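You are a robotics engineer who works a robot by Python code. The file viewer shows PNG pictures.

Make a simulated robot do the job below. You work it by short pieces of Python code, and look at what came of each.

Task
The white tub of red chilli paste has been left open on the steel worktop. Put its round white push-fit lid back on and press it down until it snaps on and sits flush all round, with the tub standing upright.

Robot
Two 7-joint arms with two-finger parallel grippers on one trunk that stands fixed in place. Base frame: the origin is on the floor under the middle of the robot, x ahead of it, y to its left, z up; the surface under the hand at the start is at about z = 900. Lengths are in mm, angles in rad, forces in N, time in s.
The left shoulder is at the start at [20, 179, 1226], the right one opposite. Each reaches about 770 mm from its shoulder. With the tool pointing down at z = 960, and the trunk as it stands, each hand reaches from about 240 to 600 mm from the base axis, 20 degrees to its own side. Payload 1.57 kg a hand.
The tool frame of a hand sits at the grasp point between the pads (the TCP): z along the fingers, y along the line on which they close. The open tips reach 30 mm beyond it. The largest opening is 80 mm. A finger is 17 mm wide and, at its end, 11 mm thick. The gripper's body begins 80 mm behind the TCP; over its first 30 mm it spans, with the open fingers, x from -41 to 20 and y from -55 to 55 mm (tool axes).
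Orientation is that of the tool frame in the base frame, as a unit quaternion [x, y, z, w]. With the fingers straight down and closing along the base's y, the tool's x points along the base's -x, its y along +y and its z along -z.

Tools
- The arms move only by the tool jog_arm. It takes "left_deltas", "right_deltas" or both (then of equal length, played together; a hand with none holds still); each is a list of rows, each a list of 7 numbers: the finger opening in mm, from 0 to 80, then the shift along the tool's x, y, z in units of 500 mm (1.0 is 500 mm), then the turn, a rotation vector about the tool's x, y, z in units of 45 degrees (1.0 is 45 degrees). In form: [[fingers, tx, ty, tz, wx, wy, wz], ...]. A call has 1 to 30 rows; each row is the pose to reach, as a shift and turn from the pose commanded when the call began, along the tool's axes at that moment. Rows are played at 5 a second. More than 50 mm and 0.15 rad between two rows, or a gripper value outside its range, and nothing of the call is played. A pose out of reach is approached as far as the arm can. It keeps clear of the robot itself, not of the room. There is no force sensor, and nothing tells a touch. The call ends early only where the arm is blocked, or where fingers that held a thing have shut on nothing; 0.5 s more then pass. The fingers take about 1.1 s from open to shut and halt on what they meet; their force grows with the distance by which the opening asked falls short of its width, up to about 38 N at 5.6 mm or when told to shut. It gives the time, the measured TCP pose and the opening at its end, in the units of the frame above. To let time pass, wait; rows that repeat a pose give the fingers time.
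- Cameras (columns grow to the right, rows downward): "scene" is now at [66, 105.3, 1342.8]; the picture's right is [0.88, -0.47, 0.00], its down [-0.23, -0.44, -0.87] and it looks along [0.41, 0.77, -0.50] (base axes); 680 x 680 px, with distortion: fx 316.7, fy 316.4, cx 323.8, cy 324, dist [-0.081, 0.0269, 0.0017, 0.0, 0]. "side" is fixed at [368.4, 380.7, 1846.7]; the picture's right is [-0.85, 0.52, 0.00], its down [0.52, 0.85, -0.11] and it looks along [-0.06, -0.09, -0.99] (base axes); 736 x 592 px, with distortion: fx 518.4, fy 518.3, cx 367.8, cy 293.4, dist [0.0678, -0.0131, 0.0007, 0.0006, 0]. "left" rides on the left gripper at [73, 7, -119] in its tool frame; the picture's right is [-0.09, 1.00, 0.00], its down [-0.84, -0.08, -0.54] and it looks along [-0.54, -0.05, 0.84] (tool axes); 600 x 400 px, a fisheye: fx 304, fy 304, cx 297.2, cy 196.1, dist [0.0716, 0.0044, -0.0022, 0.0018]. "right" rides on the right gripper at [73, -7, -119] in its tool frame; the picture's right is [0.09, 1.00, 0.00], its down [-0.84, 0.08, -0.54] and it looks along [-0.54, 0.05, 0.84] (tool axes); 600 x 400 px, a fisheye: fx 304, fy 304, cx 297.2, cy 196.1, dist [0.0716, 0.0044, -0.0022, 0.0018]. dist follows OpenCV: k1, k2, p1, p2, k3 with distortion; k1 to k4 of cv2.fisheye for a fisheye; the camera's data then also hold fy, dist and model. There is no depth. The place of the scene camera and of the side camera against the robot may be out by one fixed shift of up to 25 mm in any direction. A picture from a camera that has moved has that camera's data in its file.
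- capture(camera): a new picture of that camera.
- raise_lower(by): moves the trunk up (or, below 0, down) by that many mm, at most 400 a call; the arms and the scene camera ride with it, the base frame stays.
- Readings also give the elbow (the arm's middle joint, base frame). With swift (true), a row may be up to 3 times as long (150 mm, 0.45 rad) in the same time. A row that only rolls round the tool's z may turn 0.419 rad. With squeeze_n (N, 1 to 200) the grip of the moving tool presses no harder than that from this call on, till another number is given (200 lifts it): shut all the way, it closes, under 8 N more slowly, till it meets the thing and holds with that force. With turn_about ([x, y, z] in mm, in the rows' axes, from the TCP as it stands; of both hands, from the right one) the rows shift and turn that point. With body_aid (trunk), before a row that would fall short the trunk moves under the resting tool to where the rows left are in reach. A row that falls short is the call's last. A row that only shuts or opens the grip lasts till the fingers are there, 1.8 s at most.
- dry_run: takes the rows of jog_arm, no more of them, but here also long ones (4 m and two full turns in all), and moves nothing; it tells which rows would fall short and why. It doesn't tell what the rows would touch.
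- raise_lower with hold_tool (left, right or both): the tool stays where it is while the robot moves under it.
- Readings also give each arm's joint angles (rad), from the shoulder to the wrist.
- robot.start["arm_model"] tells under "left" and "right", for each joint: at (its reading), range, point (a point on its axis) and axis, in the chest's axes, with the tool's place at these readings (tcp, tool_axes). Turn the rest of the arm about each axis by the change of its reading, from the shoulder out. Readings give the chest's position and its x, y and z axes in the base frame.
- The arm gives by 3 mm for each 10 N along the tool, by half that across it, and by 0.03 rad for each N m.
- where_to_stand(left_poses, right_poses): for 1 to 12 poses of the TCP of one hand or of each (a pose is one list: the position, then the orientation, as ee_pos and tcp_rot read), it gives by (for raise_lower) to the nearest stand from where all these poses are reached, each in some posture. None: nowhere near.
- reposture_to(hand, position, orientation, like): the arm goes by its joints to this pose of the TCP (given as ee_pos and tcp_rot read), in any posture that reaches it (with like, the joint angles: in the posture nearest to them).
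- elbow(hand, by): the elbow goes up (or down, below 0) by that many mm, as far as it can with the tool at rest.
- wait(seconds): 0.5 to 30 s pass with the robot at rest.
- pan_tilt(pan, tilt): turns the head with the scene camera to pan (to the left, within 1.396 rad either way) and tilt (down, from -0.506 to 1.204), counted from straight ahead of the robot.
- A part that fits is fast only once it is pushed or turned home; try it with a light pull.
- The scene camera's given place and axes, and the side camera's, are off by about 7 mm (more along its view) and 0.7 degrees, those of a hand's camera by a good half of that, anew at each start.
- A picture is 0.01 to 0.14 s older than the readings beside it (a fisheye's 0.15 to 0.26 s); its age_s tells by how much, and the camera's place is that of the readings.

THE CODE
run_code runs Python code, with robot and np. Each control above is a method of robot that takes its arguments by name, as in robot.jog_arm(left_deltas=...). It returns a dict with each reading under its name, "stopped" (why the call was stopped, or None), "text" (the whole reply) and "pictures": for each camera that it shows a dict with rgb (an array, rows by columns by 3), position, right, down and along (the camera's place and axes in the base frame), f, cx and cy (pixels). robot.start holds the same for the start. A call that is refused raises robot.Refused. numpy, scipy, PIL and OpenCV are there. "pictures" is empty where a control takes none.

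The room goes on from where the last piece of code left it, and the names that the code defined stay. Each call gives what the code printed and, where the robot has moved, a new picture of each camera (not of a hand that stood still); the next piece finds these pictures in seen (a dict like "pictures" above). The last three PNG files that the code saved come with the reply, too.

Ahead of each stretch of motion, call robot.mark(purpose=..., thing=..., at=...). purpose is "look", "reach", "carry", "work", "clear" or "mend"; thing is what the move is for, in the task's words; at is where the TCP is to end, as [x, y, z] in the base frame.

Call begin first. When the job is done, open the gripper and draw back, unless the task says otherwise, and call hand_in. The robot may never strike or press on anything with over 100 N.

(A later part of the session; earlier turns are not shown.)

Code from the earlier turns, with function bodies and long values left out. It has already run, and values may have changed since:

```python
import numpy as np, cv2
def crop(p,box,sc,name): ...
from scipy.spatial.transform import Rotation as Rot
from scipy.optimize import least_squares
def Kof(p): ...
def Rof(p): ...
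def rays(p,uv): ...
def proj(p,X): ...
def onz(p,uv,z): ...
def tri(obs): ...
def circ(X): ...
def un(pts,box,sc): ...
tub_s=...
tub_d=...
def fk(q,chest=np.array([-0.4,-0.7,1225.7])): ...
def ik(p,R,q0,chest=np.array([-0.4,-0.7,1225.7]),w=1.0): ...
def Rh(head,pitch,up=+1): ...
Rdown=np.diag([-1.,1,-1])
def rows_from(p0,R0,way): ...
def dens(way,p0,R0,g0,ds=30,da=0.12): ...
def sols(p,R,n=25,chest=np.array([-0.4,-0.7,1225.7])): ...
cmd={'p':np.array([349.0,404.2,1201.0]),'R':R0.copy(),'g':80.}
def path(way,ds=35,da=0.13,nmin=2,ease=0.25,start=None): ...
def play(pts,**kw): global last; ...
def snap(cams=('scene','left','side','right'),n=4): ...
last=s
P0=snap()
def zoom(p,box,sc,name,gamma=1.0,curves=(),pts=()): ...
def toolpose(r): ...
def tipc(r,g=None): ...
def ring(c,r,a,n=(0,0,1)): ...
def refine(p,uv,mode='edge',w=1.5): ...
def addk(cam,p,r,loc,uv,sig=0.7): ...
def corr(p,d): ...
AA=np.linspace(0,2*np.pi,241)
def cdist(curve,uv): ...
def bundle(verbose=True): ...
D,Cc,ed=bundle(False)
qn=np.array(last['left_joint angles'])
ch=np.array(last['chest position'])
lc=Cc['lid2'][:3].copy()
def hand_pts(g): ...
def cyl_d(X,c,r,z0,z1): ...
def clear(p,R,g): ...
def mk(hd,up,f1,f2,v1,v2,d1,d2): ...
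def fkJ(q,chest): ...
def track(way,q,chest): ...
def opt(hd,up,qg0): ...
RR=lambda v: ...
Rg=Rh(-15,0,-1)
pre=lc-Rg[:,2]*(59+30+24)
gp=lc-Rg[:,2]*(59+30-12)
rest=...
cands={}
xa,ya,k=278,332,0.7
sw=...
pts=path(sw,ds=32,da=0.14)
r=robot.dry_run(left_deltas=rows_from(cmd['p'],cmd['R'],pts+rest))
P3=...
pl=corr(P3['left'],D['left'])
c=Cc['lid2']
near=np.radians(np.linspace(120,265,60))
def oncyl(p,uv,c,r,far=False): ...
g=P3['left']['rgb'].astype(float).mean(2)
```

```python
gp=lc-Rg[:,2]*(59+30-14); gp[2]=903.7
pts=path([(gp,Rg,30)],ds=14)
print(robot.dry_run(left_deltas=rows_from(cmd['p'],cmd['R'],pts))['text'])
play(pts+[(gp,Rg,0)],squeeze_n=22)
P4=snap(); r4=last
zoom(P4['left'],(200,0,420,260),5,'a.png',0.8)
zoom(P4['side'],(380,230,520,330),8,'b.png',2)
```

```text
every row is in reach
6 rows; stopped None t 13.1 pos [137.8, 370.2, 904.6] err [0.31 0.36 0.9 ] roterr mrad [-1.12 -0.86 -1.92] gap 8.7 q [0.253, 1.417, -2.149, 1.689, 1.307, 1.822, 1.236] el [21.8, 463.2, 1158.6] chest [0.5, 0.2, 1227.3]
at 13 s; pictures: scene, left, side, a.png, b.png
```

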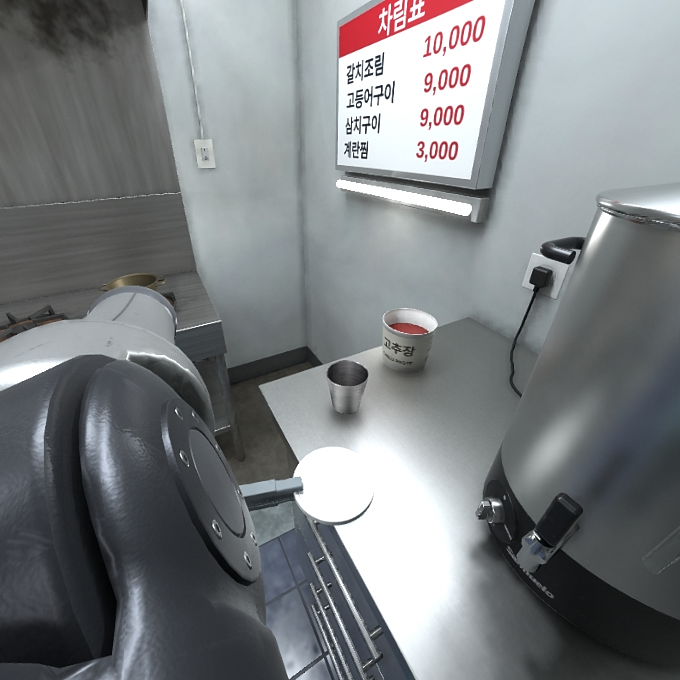

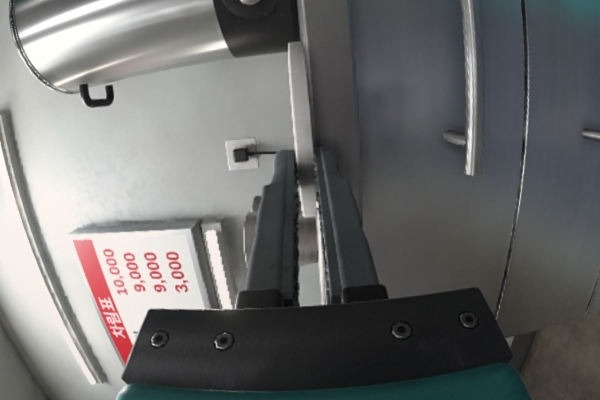

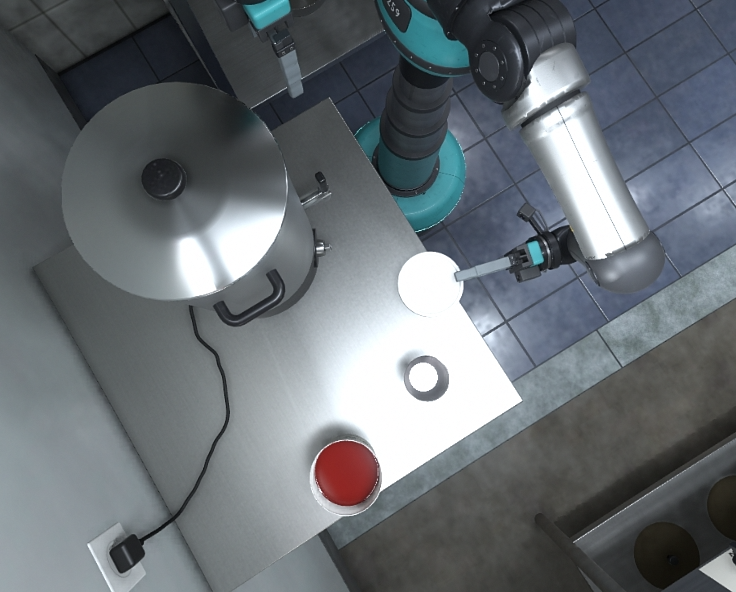

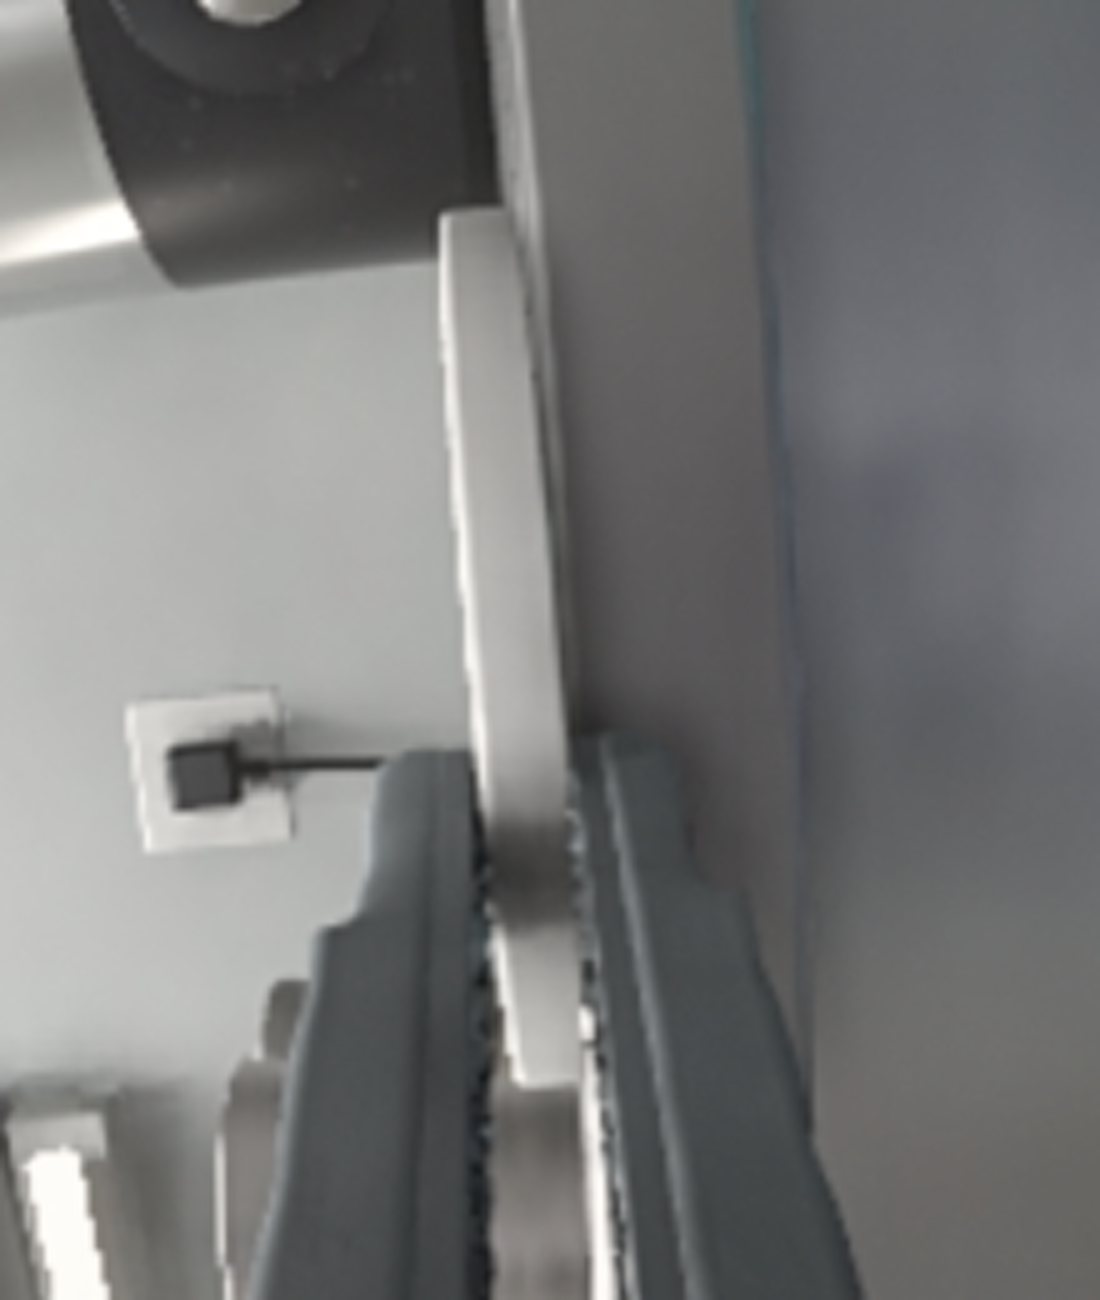

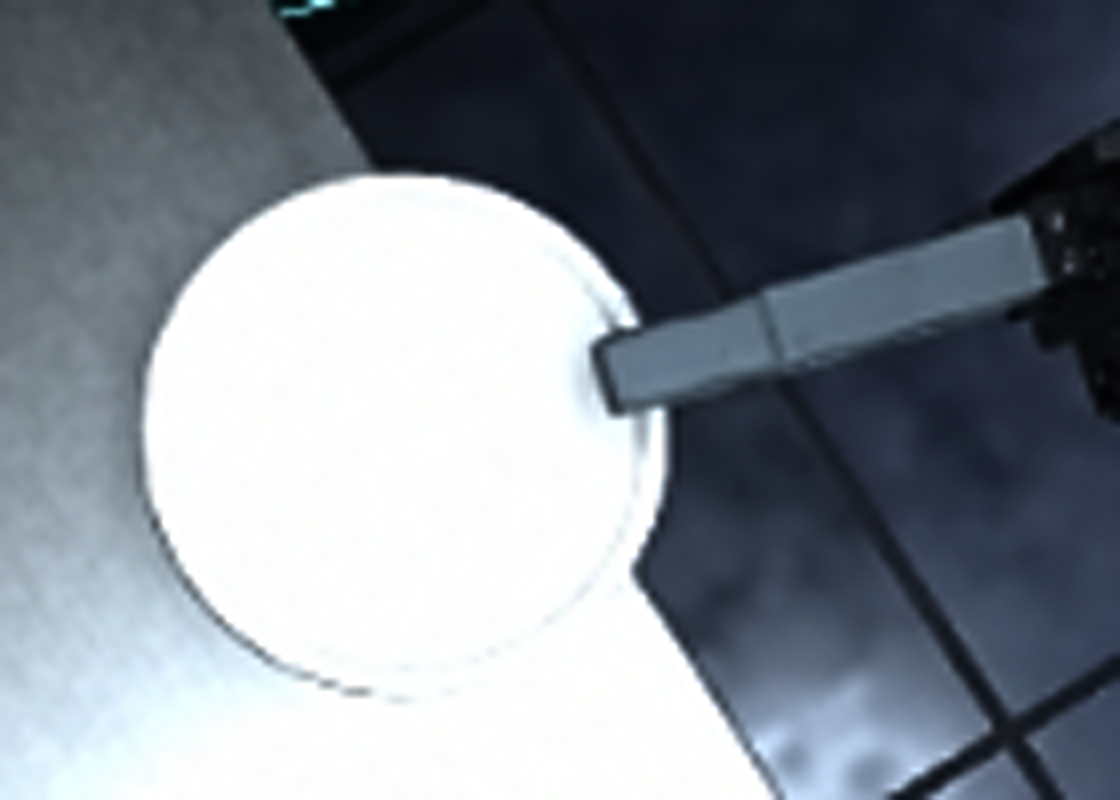

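```python
tc=Cc['tub'][:3].copy()
Rp=Rh(-20,9,-1)
tgt=tc+[0,0,10]-Rp[:,2]*75
robot.mark(purpose='carry',thing='round white push-fit lid',at=[float(v) for v in tgt])
play(path([(gp+[0,6,40],Rg,0)],ds=18))
P5=snap(); r5=last
zoom(P5['left'],(200,0,420,260),5,'a.png',0.8)
```

```text
5 rows; stopped None t 14.4 pos [138.1, 376.4, 943.7] err [0.61 0.56 0.  ] roterr mrad [ 1.72 -2.24 -1.06] gap 8.7 q [0.269, 1.569, -2.131, 1.822, 1.237, 1.777, 1.246] el [10.6, 468.9, 1198.9] chest [0.5, 0.1, 1227.3]
at 14 s; pictures: scene, left, side, a.png
```

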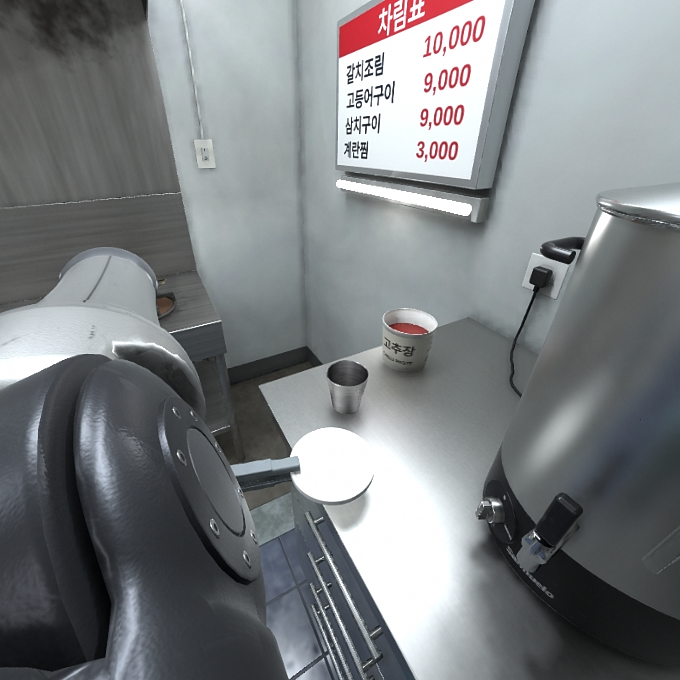

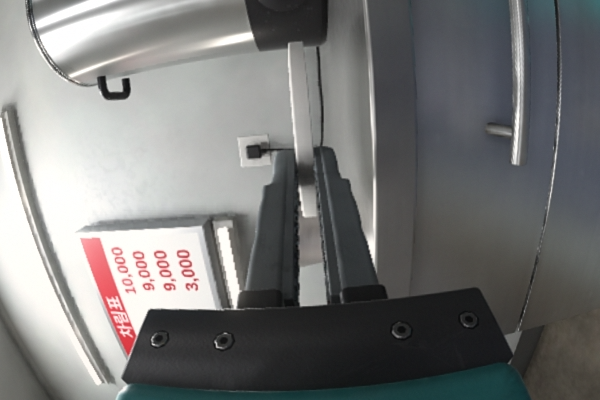

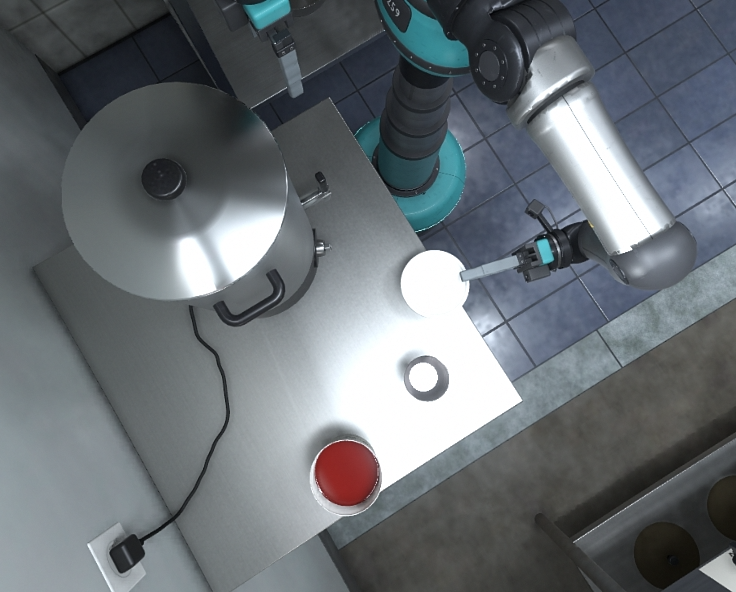

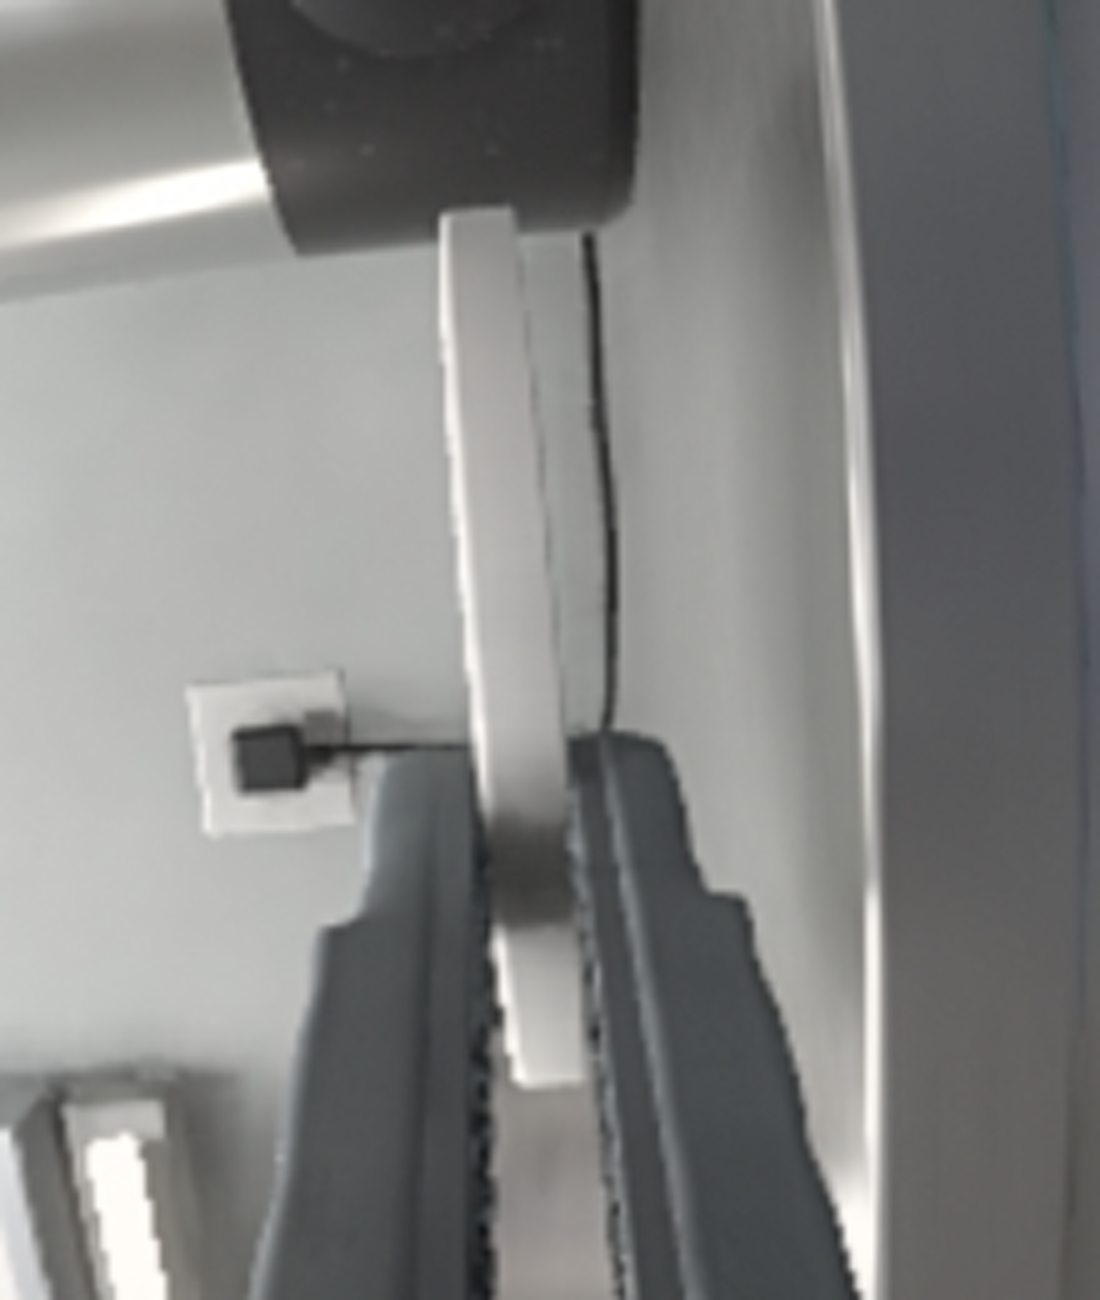

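```python
def lid_ring(p,R,y=4.5,c=(0,0,75),r=59,a=AA):
    return p+(np.c_[r*np.sin(a)+c[0],y+c[1]+0*a,c[2]+r*np.cos(a)])@R.T
Rp=Rh(-15,9.5,-1); hv=Rh(-15,0,-1)[:,2]
fin=tc+hv*4+[0,0,10.7]-Rp[:,2]*75
hov=fin+[0,0,16]
pts=path([((160,410,1012),Rh(-15,1,-1),0),((300,505,1048),Rh(-15,5,-1),0),(hov,Rp,0)],ds=30)
print(fin,np.min([clear(w[0],w[1],9) for w in pts],0),min(cyl_d(lid_ring(w[0],w[1]),Cc['cup'],37,896,972) for w in pts),min(cyl_d(lid_ring(w[0],w[1]),tc,57,896,998) for w in pts))
r=robot.dry_run(left_deltas=rows_from(cmd['p'],cmd['R'],pts+[(fin,Rp,0)])); print(r['text'])
if r['text'].startswith('every'):
    play(pts); P6=snap(); r6=last
    zoom(P6['left'],(200,0,460,260),5,'a.png',0.8)
    zoom(P6['side'],(290,410,430,540),8,'b.png',2)
    zoom(P6['scene'],(340,270,460,380),9,'c.png',1)
```

```text
[ 432.07  556.5  1021.17] [ 41.82  31.    44.3   18.93 251.14] 40.590390658580894 13.374273437172857
every row is in reach
16 rows; stopped None t 18.0 pos [432.6, 556.4, 1038.3] err [ 0.53 -0.1   1.13] roterr mrad [-2.03 -1.94 -1.72] gap 8.7 q [0.316, 1.555, -0.929, 1.117, 0.593, 0.824, 2.538] el [42.8, 466.8, 1204.5] chest [0.6, 0.2, 1227.2]
at 18 s; pictures: scene, left, side, a.png, b.png, c.png
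```

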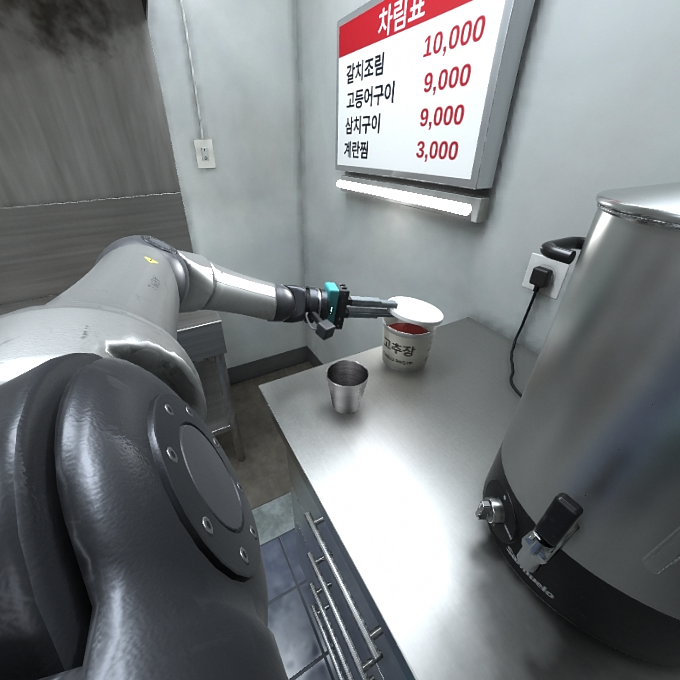

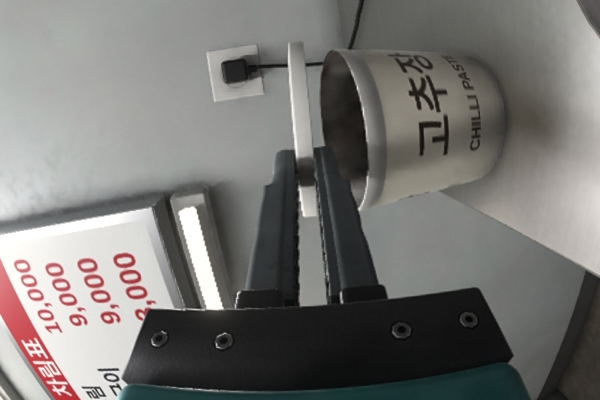

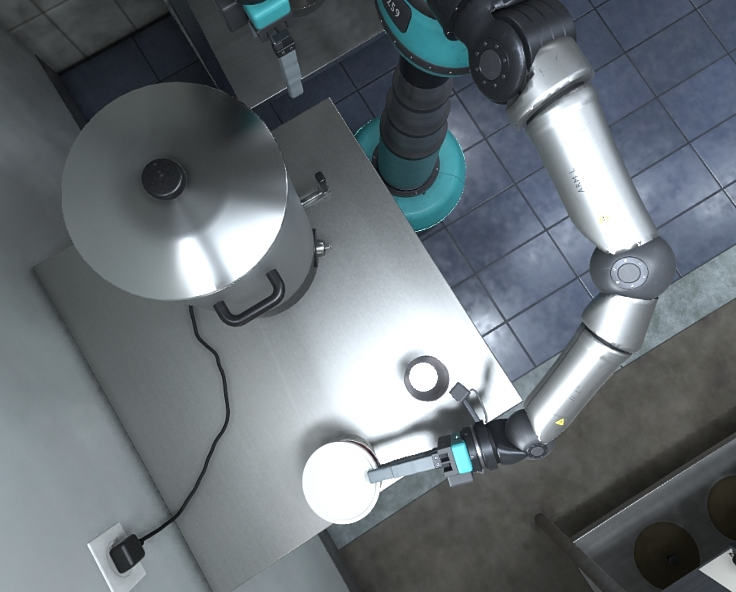

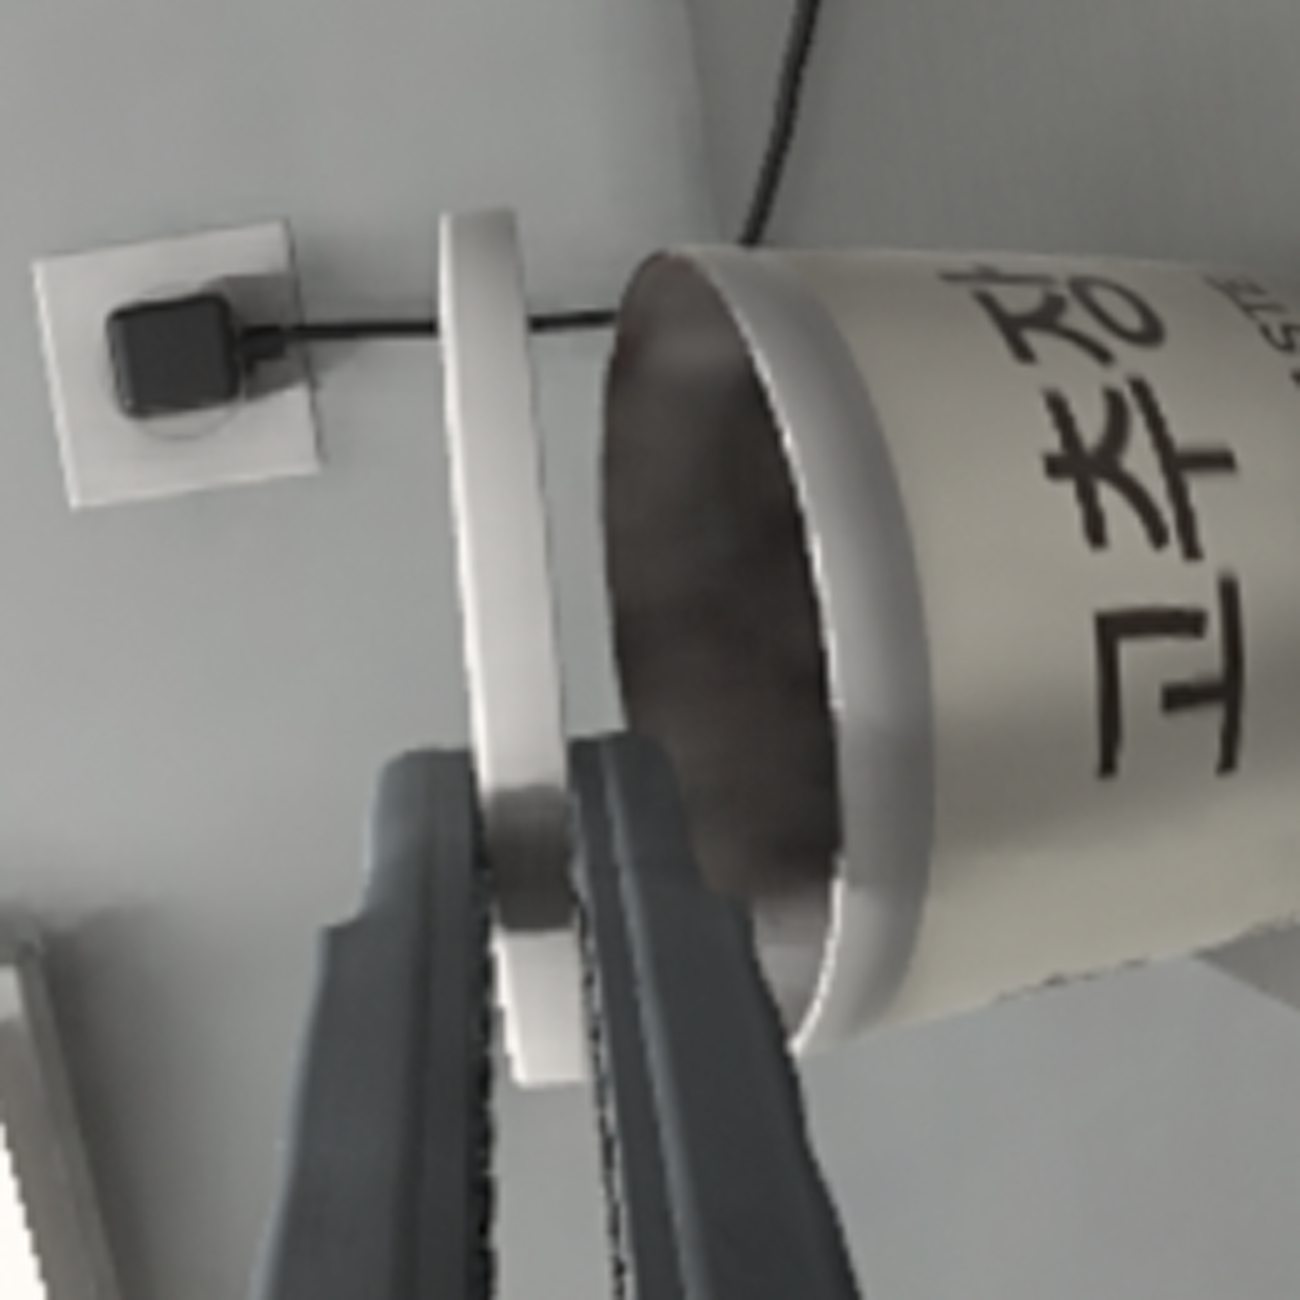

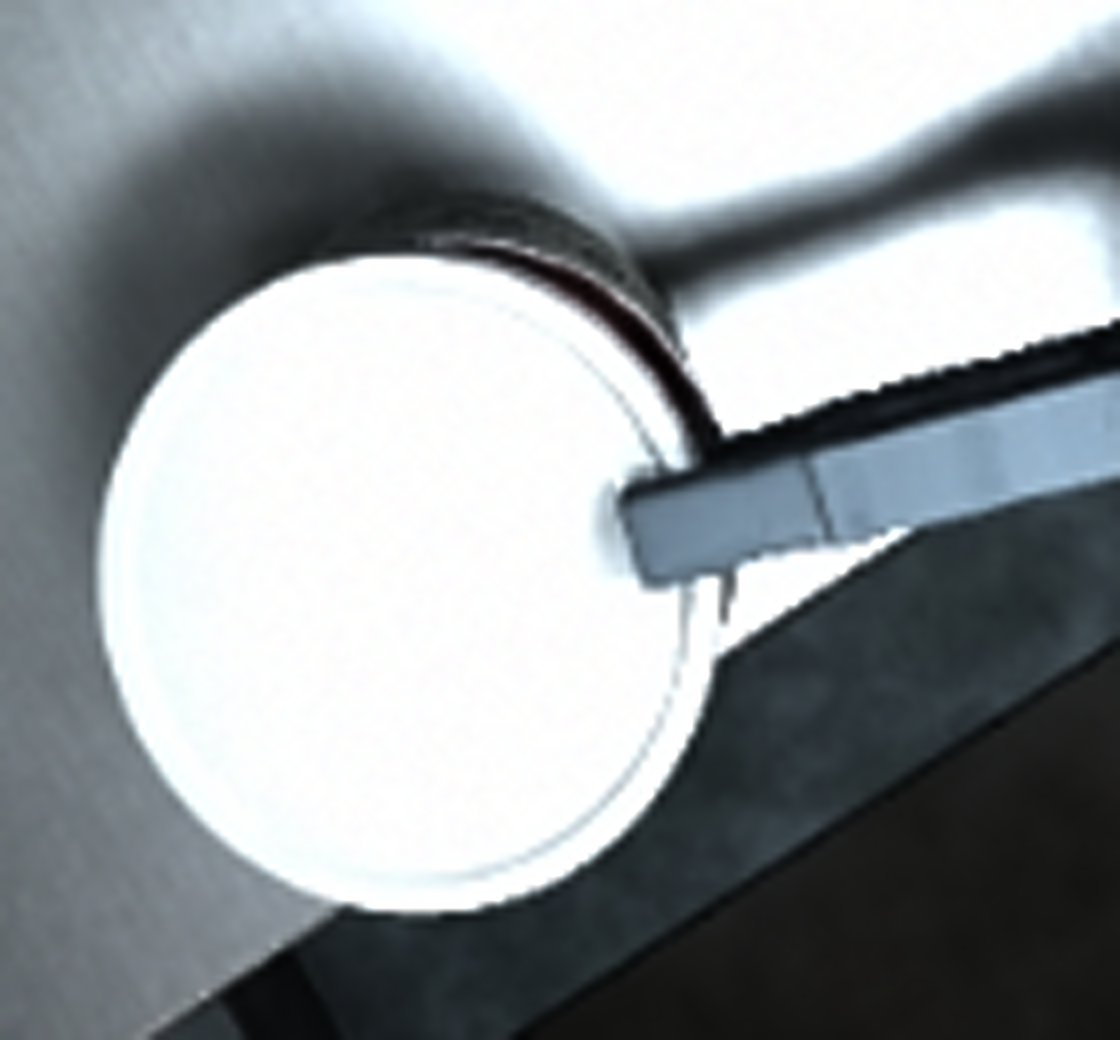

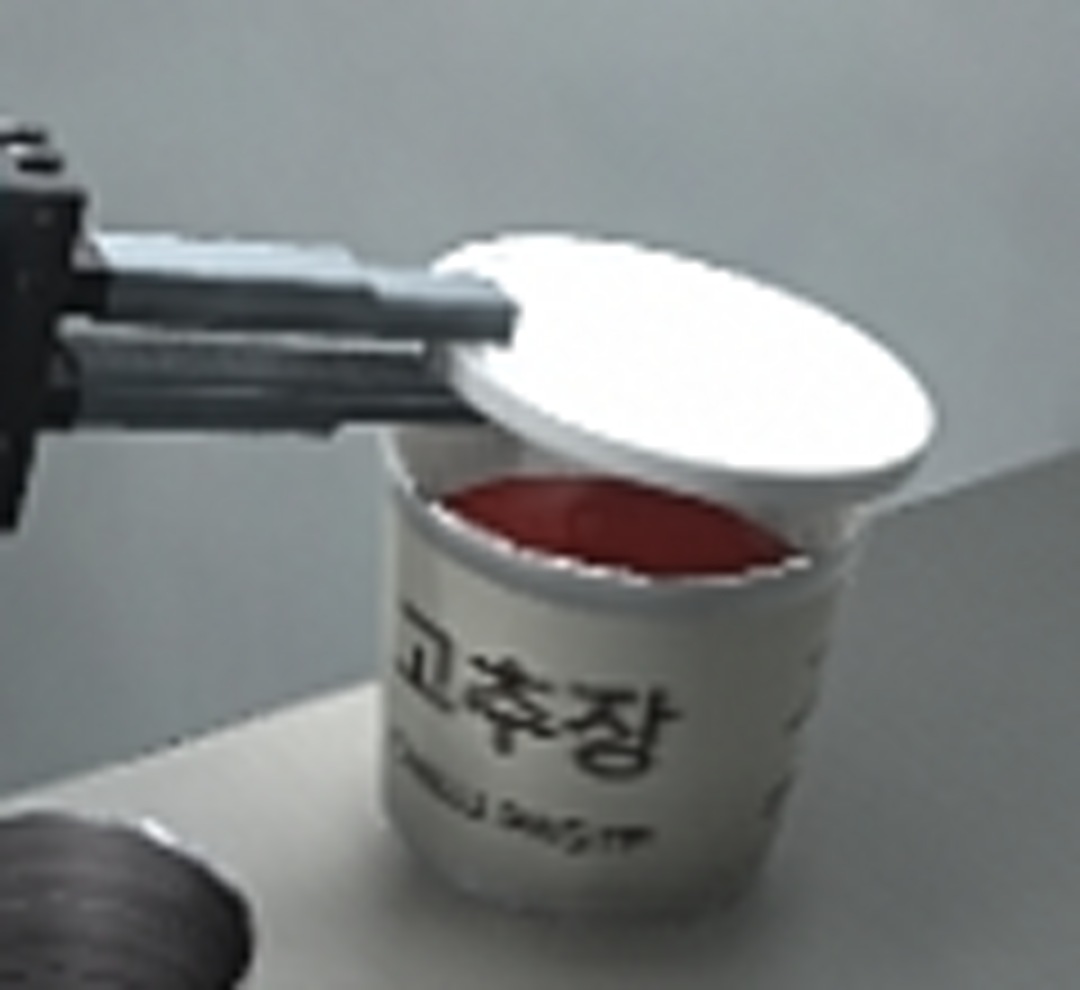

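```python
pl=corr(P6['left'],D['left']); pd=corr(P6['side'],D['side']); ps=corr(P6['scene'],D['scene'])
t6,R6=toolpose(r6); n6=-Rp[:,1]
ld=refine(P6['side'],un([(98,580),(115,470),(165,370),(250,292),(340,259),(420,255),(520,282),(610,345),(675,430),(705,690),(660,790),(580,867),(490,906),(400,913),(280,880),(180,795),(120,690)],(290,410),8),w=1)
tl=un([(645,262),(615,330),(602,430),(603,540),(612,650),(625,725),(695,265),(740,335),(785,440),(815,560),(834,690),(841,800),(839,900),(828,980),(805,1035)],(200,0),5)
tl[:6]=refine(P6['left'],tl,w=1)[:6]
def fitring(obs,c0,r0,n=(0,0,1),free=(0,1,2,3)):
    x0=np.r_[c0,r0].astype(float); free=list(free)
    def f(y):
        x=x0.copy();x[free]=y
        return np.concatenate([cdist(proj(p,ring(x[:3],x[3],AA,n)),uv) for p,uv in obs])
    r=least_squares(f,x0[free],loss='soft_l1',f_scale=.5); x0[free]=r.x; return x0,r.fun.std().round(2)
ctop=cmd['p']+Rp@[0,-4.5,75]; print('lid top by cmd',ctop,'by reading',t6+R6@[0,-4.5,75])
print('lid top by side',fitring([(pd,ld)],ctop,59,n6,(0,1,3)))
print('tub by side',fitring([(corr(P0['side'],D['side']),tub_d)],tc,56.3,free=(0,1,3)))
for rr_ in (55.5,56,56.5): print('tub by left',fitring([(pl,tl)],tc,rr_,free=(0,1,2)))
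# lid by left silhouette
def tangents(p,uv1,uv2,r):
    d=rays(p,[uv1,uv2]); a=np.arccos(d[0]@d[1])/2; m=d.sum(0)/np.linalg.norm(d.sum(0)); return p['position']+m*r/np.sin(a)
print('lid mid by left',tangents(pl,*un([(477,210),(548,1086)],(200,0),5),59), 'cmd',cmd['p']+Rp@[0,0,75])
zoom(P5['side'],(300,425,395,525),11,'a.png',1.5,curves=[proj(pd,ring(tc,56.3,AA[::3]))])
zoom(P6['left'],(270,20,420,240),6,'b.png',0.8,curves=[proj(pl,ring(tc,56.3,AA[::2])),proj(pl,lid_ring(cmd['p'],Rp)),proj(pl,ring(tc-[0,0,10],56,AA[::2]))])
```

```text
lid top by cmd [ 504.23  537.16 1029.23] by reading [ 504.75  536.92 1030.54]
lid top by side (array([ 505.01,  535.  , 1029.23,   59.33]), np.float64(0.2))
tub by side (array([499.78, 538.46, 998.09,  55.8 ]), np.float64(0.25))
tub by left (array([504.34, 541.31, 999.74,  55.5 ]), np.float64(0.52))
tub by left (array([506.19, 541.52, 999.24,  56.  ]), np.float64(0.52))
tub by left (array([508.05, 541.74, 998.75,  56.5 ]), np.float64(0.52))
lid mid by left [ 505.58  536.25 1024.7 ] cmd [ 503.52  537.36 1024.79]
at 18 s; pictures: a.png, b.png
```

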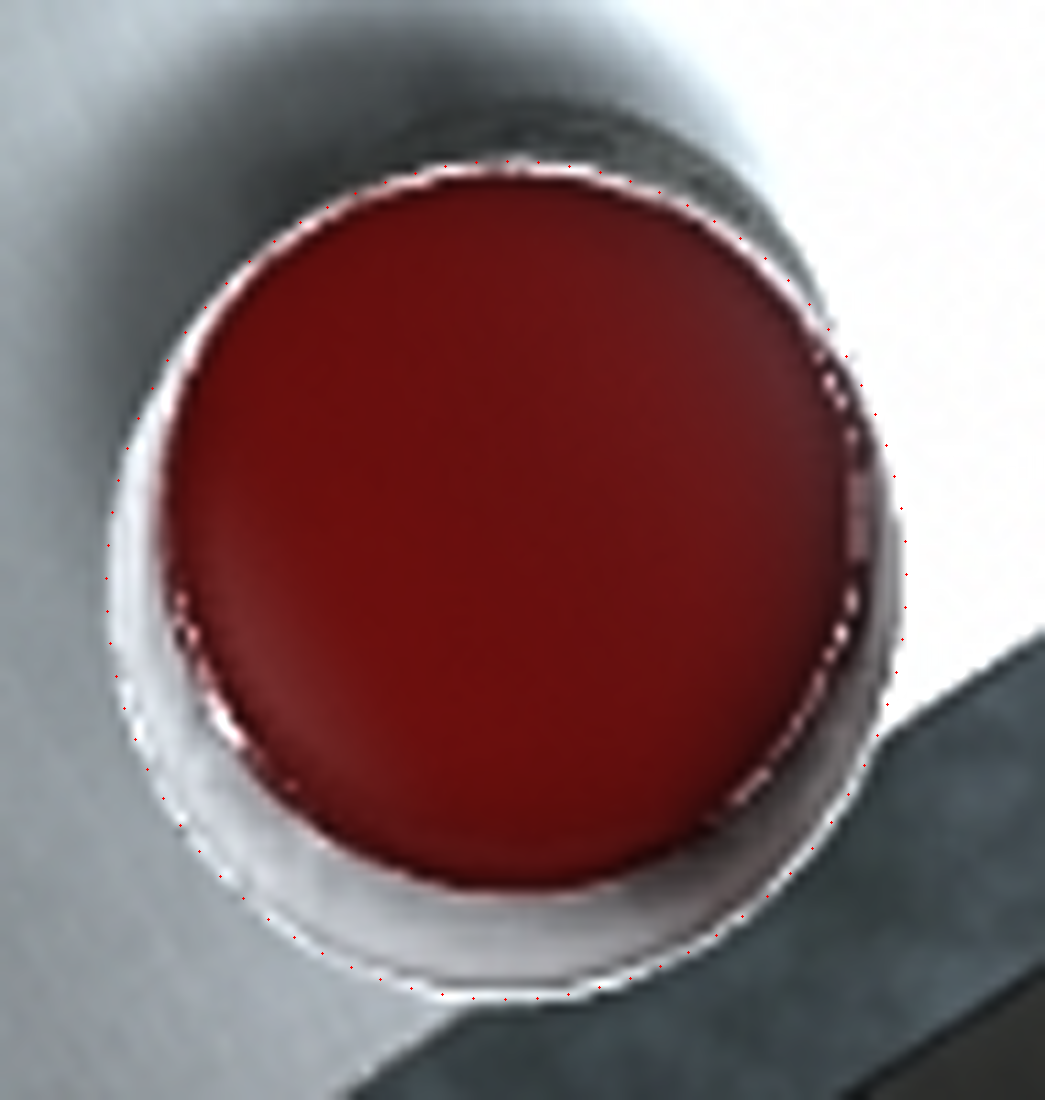

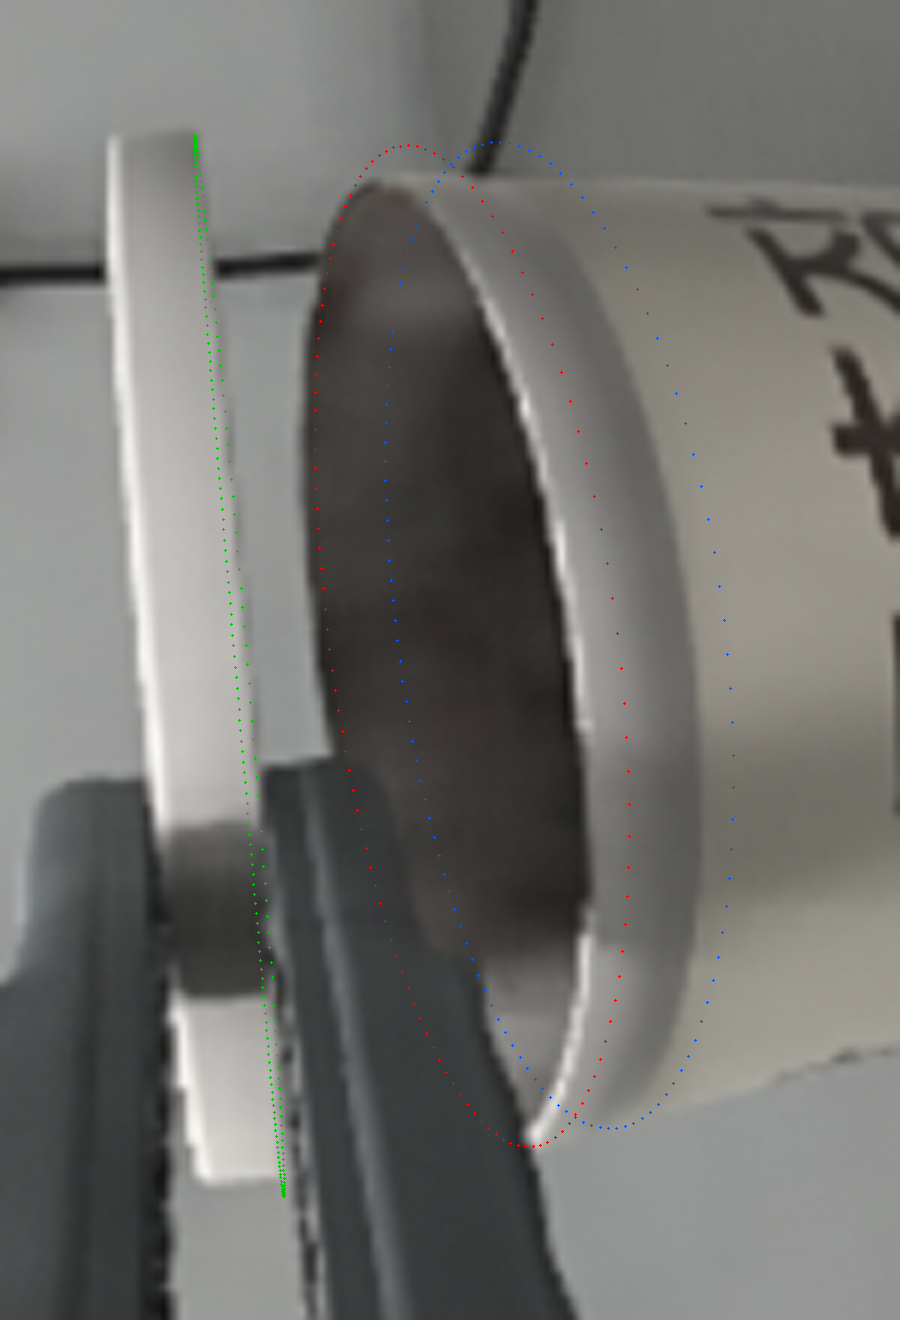

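```python
gL=P6['left']['rgb'].astype(float).mean(2)
for u in (293,297,300): print('lidtop',u,gL[37:47,u].round())
for u in (306,310,314): print('lidbot',u,gL[212:222,u].round())
for u in (334,340,346,350): print('tubtop',u,gL[44:54,u].round())
for u in (361,364,368): print('tubbot',u,gL[204:215,u].round())
ls6=refine(P6['scene'],un([(440,258),(490,238),(560,233),(650,246),(750,279),(850,328),(915,380),(934,420),(910,458),(850,475),(760,474),(650,455),(550,420),(480,380)],(340,270),9),w=.8)
aa=np.radians(np.arange(0,360,15)); pd0=corr(P0['side'],D['side'])
td=proj(pd0,ring(tc,55.2,aa)); td=td[(td[:,0]<372)]
td=refine(P0['side'],td,'ridge',w=.9)
print('tub ridge by side',fitring([(pd0,td)],[tc[0],tc[1],1000],55,free=(0,1,3)))
tl2=tl.copy(); tl2[7:]=refine(P6['left'],tl,'ridge',w=1.2)[7:]
ts6=refine(P5['scene'],tub_s,'ridge',w=1.3)
def joint():
    def f(x,rep=False):
        T=x[:4];L=x[4:8];p=corr(pl,x[8:14]*[1,1,1,.01,.01,.01]); top=L[:3]+4.3*n6
        r=[cdist(proj(pd0,ring(T[:3],T[3]+x[14],AA)),td)/.3,cdist(proj(pd,ring(top,L[3]+x[15],AA,n6)),ld)/.3,
           cdist(proj(p,ring(T[:3],T[3],AA)),tl2)/.5,
           cdist(proj(ps,ring(T[:3],T[3]+x[16],AA))+x[18:20],ts6)/.5,cdist(proj(ps,ring(top,L[3]+x[17],AA,n6))+x[18:20],ls6)/.5]
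        c=proj(p,ring(L[:3],L[3],AA,n6)); r.append([(c[:,1].min()-41.6)/.3,(c[:,1].max()-216.7)/.3])
        c=proj(p,ring(T[:3],T[3]+.6,AA)); r.append([(c[:,1].min()-48.8)/.4,(c[:,1].max()-210.8)/.6])
        r+=[x[8:11]/1.5,x[11:14]/.4,x[14:18]/.5,(L[:3]-(cmd['p']+Rp@[0,0,75]))/2]
        if rep: print([np.round(np.std(a),2) for a in r])
        return np.concatenate(r)
    r=least_squares(f,np.r_[tc,55,504,536,1025,59,np.zeros(12)],loss='soft_l1'); f(r.x,True); return r.x
x=joint(); print(x, 'rel',x[4:7]-x[:3])
```

```text
lidtop 293 [130. 130. 129. 130. 127. 122. 115. 113. 113. 115.]
lidtop 297 [129. 129. 129. 129. 122. 111. 105. 103. 103. 105.]
lidtop 300 [128. 128. 129. 125. 115. 102.  97.  96.  97.  98.]
lidbot 306 [198. 199. 201. 203. 187. 157. 130. 129. 131. 133.]
lidbot 310 [190. 192. 195. 196. 166. 141. 131. 132. 133. 134.]
lidbot 314 [182. 185. 187. 188. 152. 131. 131. 133. 133. 133.]
tubtop 334 [102. 103. 104. 103. 105. 106.  98.  75.  59.  54.]
tubtop 340 [ 89.  90.  92.  90.  95. 110. 106. 101.  94.  85.]
tubtop 346 [ 82.  83.  83.  81.  81. 100. 102.  96.  92.  89.]
tubtop 350 [31. 30. 26. 21. 21. 55. 88. 97. 92. 89.]
tubbot 361 [185. 189. 185. 178. 163. 152. 144. 136. 131. 131. 131.]
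tubbot 364 [137. 135. 135. 135. 137. 138. 135. 128. 128. 128. 128.]
tubbot 368 [120. 120. 119. 121. 126. 128. 129. 129. 129. 128. 128.]
tub ridge by side (array([ 499.18,  538.53, 1000.  ,   55.59]), np.float64(0.24))
[np.float64(0.82), np.float64(0.69), np.float64(0.83), np.float64(1.52), np.float64(0.57), np.float64(0.12), np.float64(0.15), np.float64(1.08), np.float64(0.37), np.float64(0.74), np.float64(0.67)]
[ 499.11  538.56 1000.53   54.74  504.33  535.06 1024.9    59.48    0.47
   -0.46   -3.33   -0.01   -0.31    0.03    0.8    -0.12    0.35   -0.07
   -0.45    1.01] rel [ 5.22 -3.5  24.38]
at 18 s; pictures: none, as the robot has not moved
```

```python
tc=np.array([499.3,538.5,1000.3])
fin=cmd['p']+[-1.4,2.5,-14.0]
play(path([(fin,Rp,0)],ds=6))
P7=snap(); r7=last
zoom(P7['left'],(270,20,420,240),6,'a.png',0.8)
zoom(P7['side'],(290,410,430,540),8,'b.png',2)
zoom(P7['scene'],(340,270,460,380),9,'c.png',1)
```

```text
5 rows; stopped None t 19.2 pos [431.7, 559.1, 1022.3] err [ 1.03  0.1  -0.87] roterr mrad [-2.13 -3.94  0.23] gap 8.7 q [0.312, 1.511, -0.932, 1.066, 0.581, 0.848, 2.527] el [48.1, 470.0, 1193.4] chest [0.5, 0.3, 1227.2]
at 19 s; pictures: scene, left, side, a.png, b.png, c.png
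```

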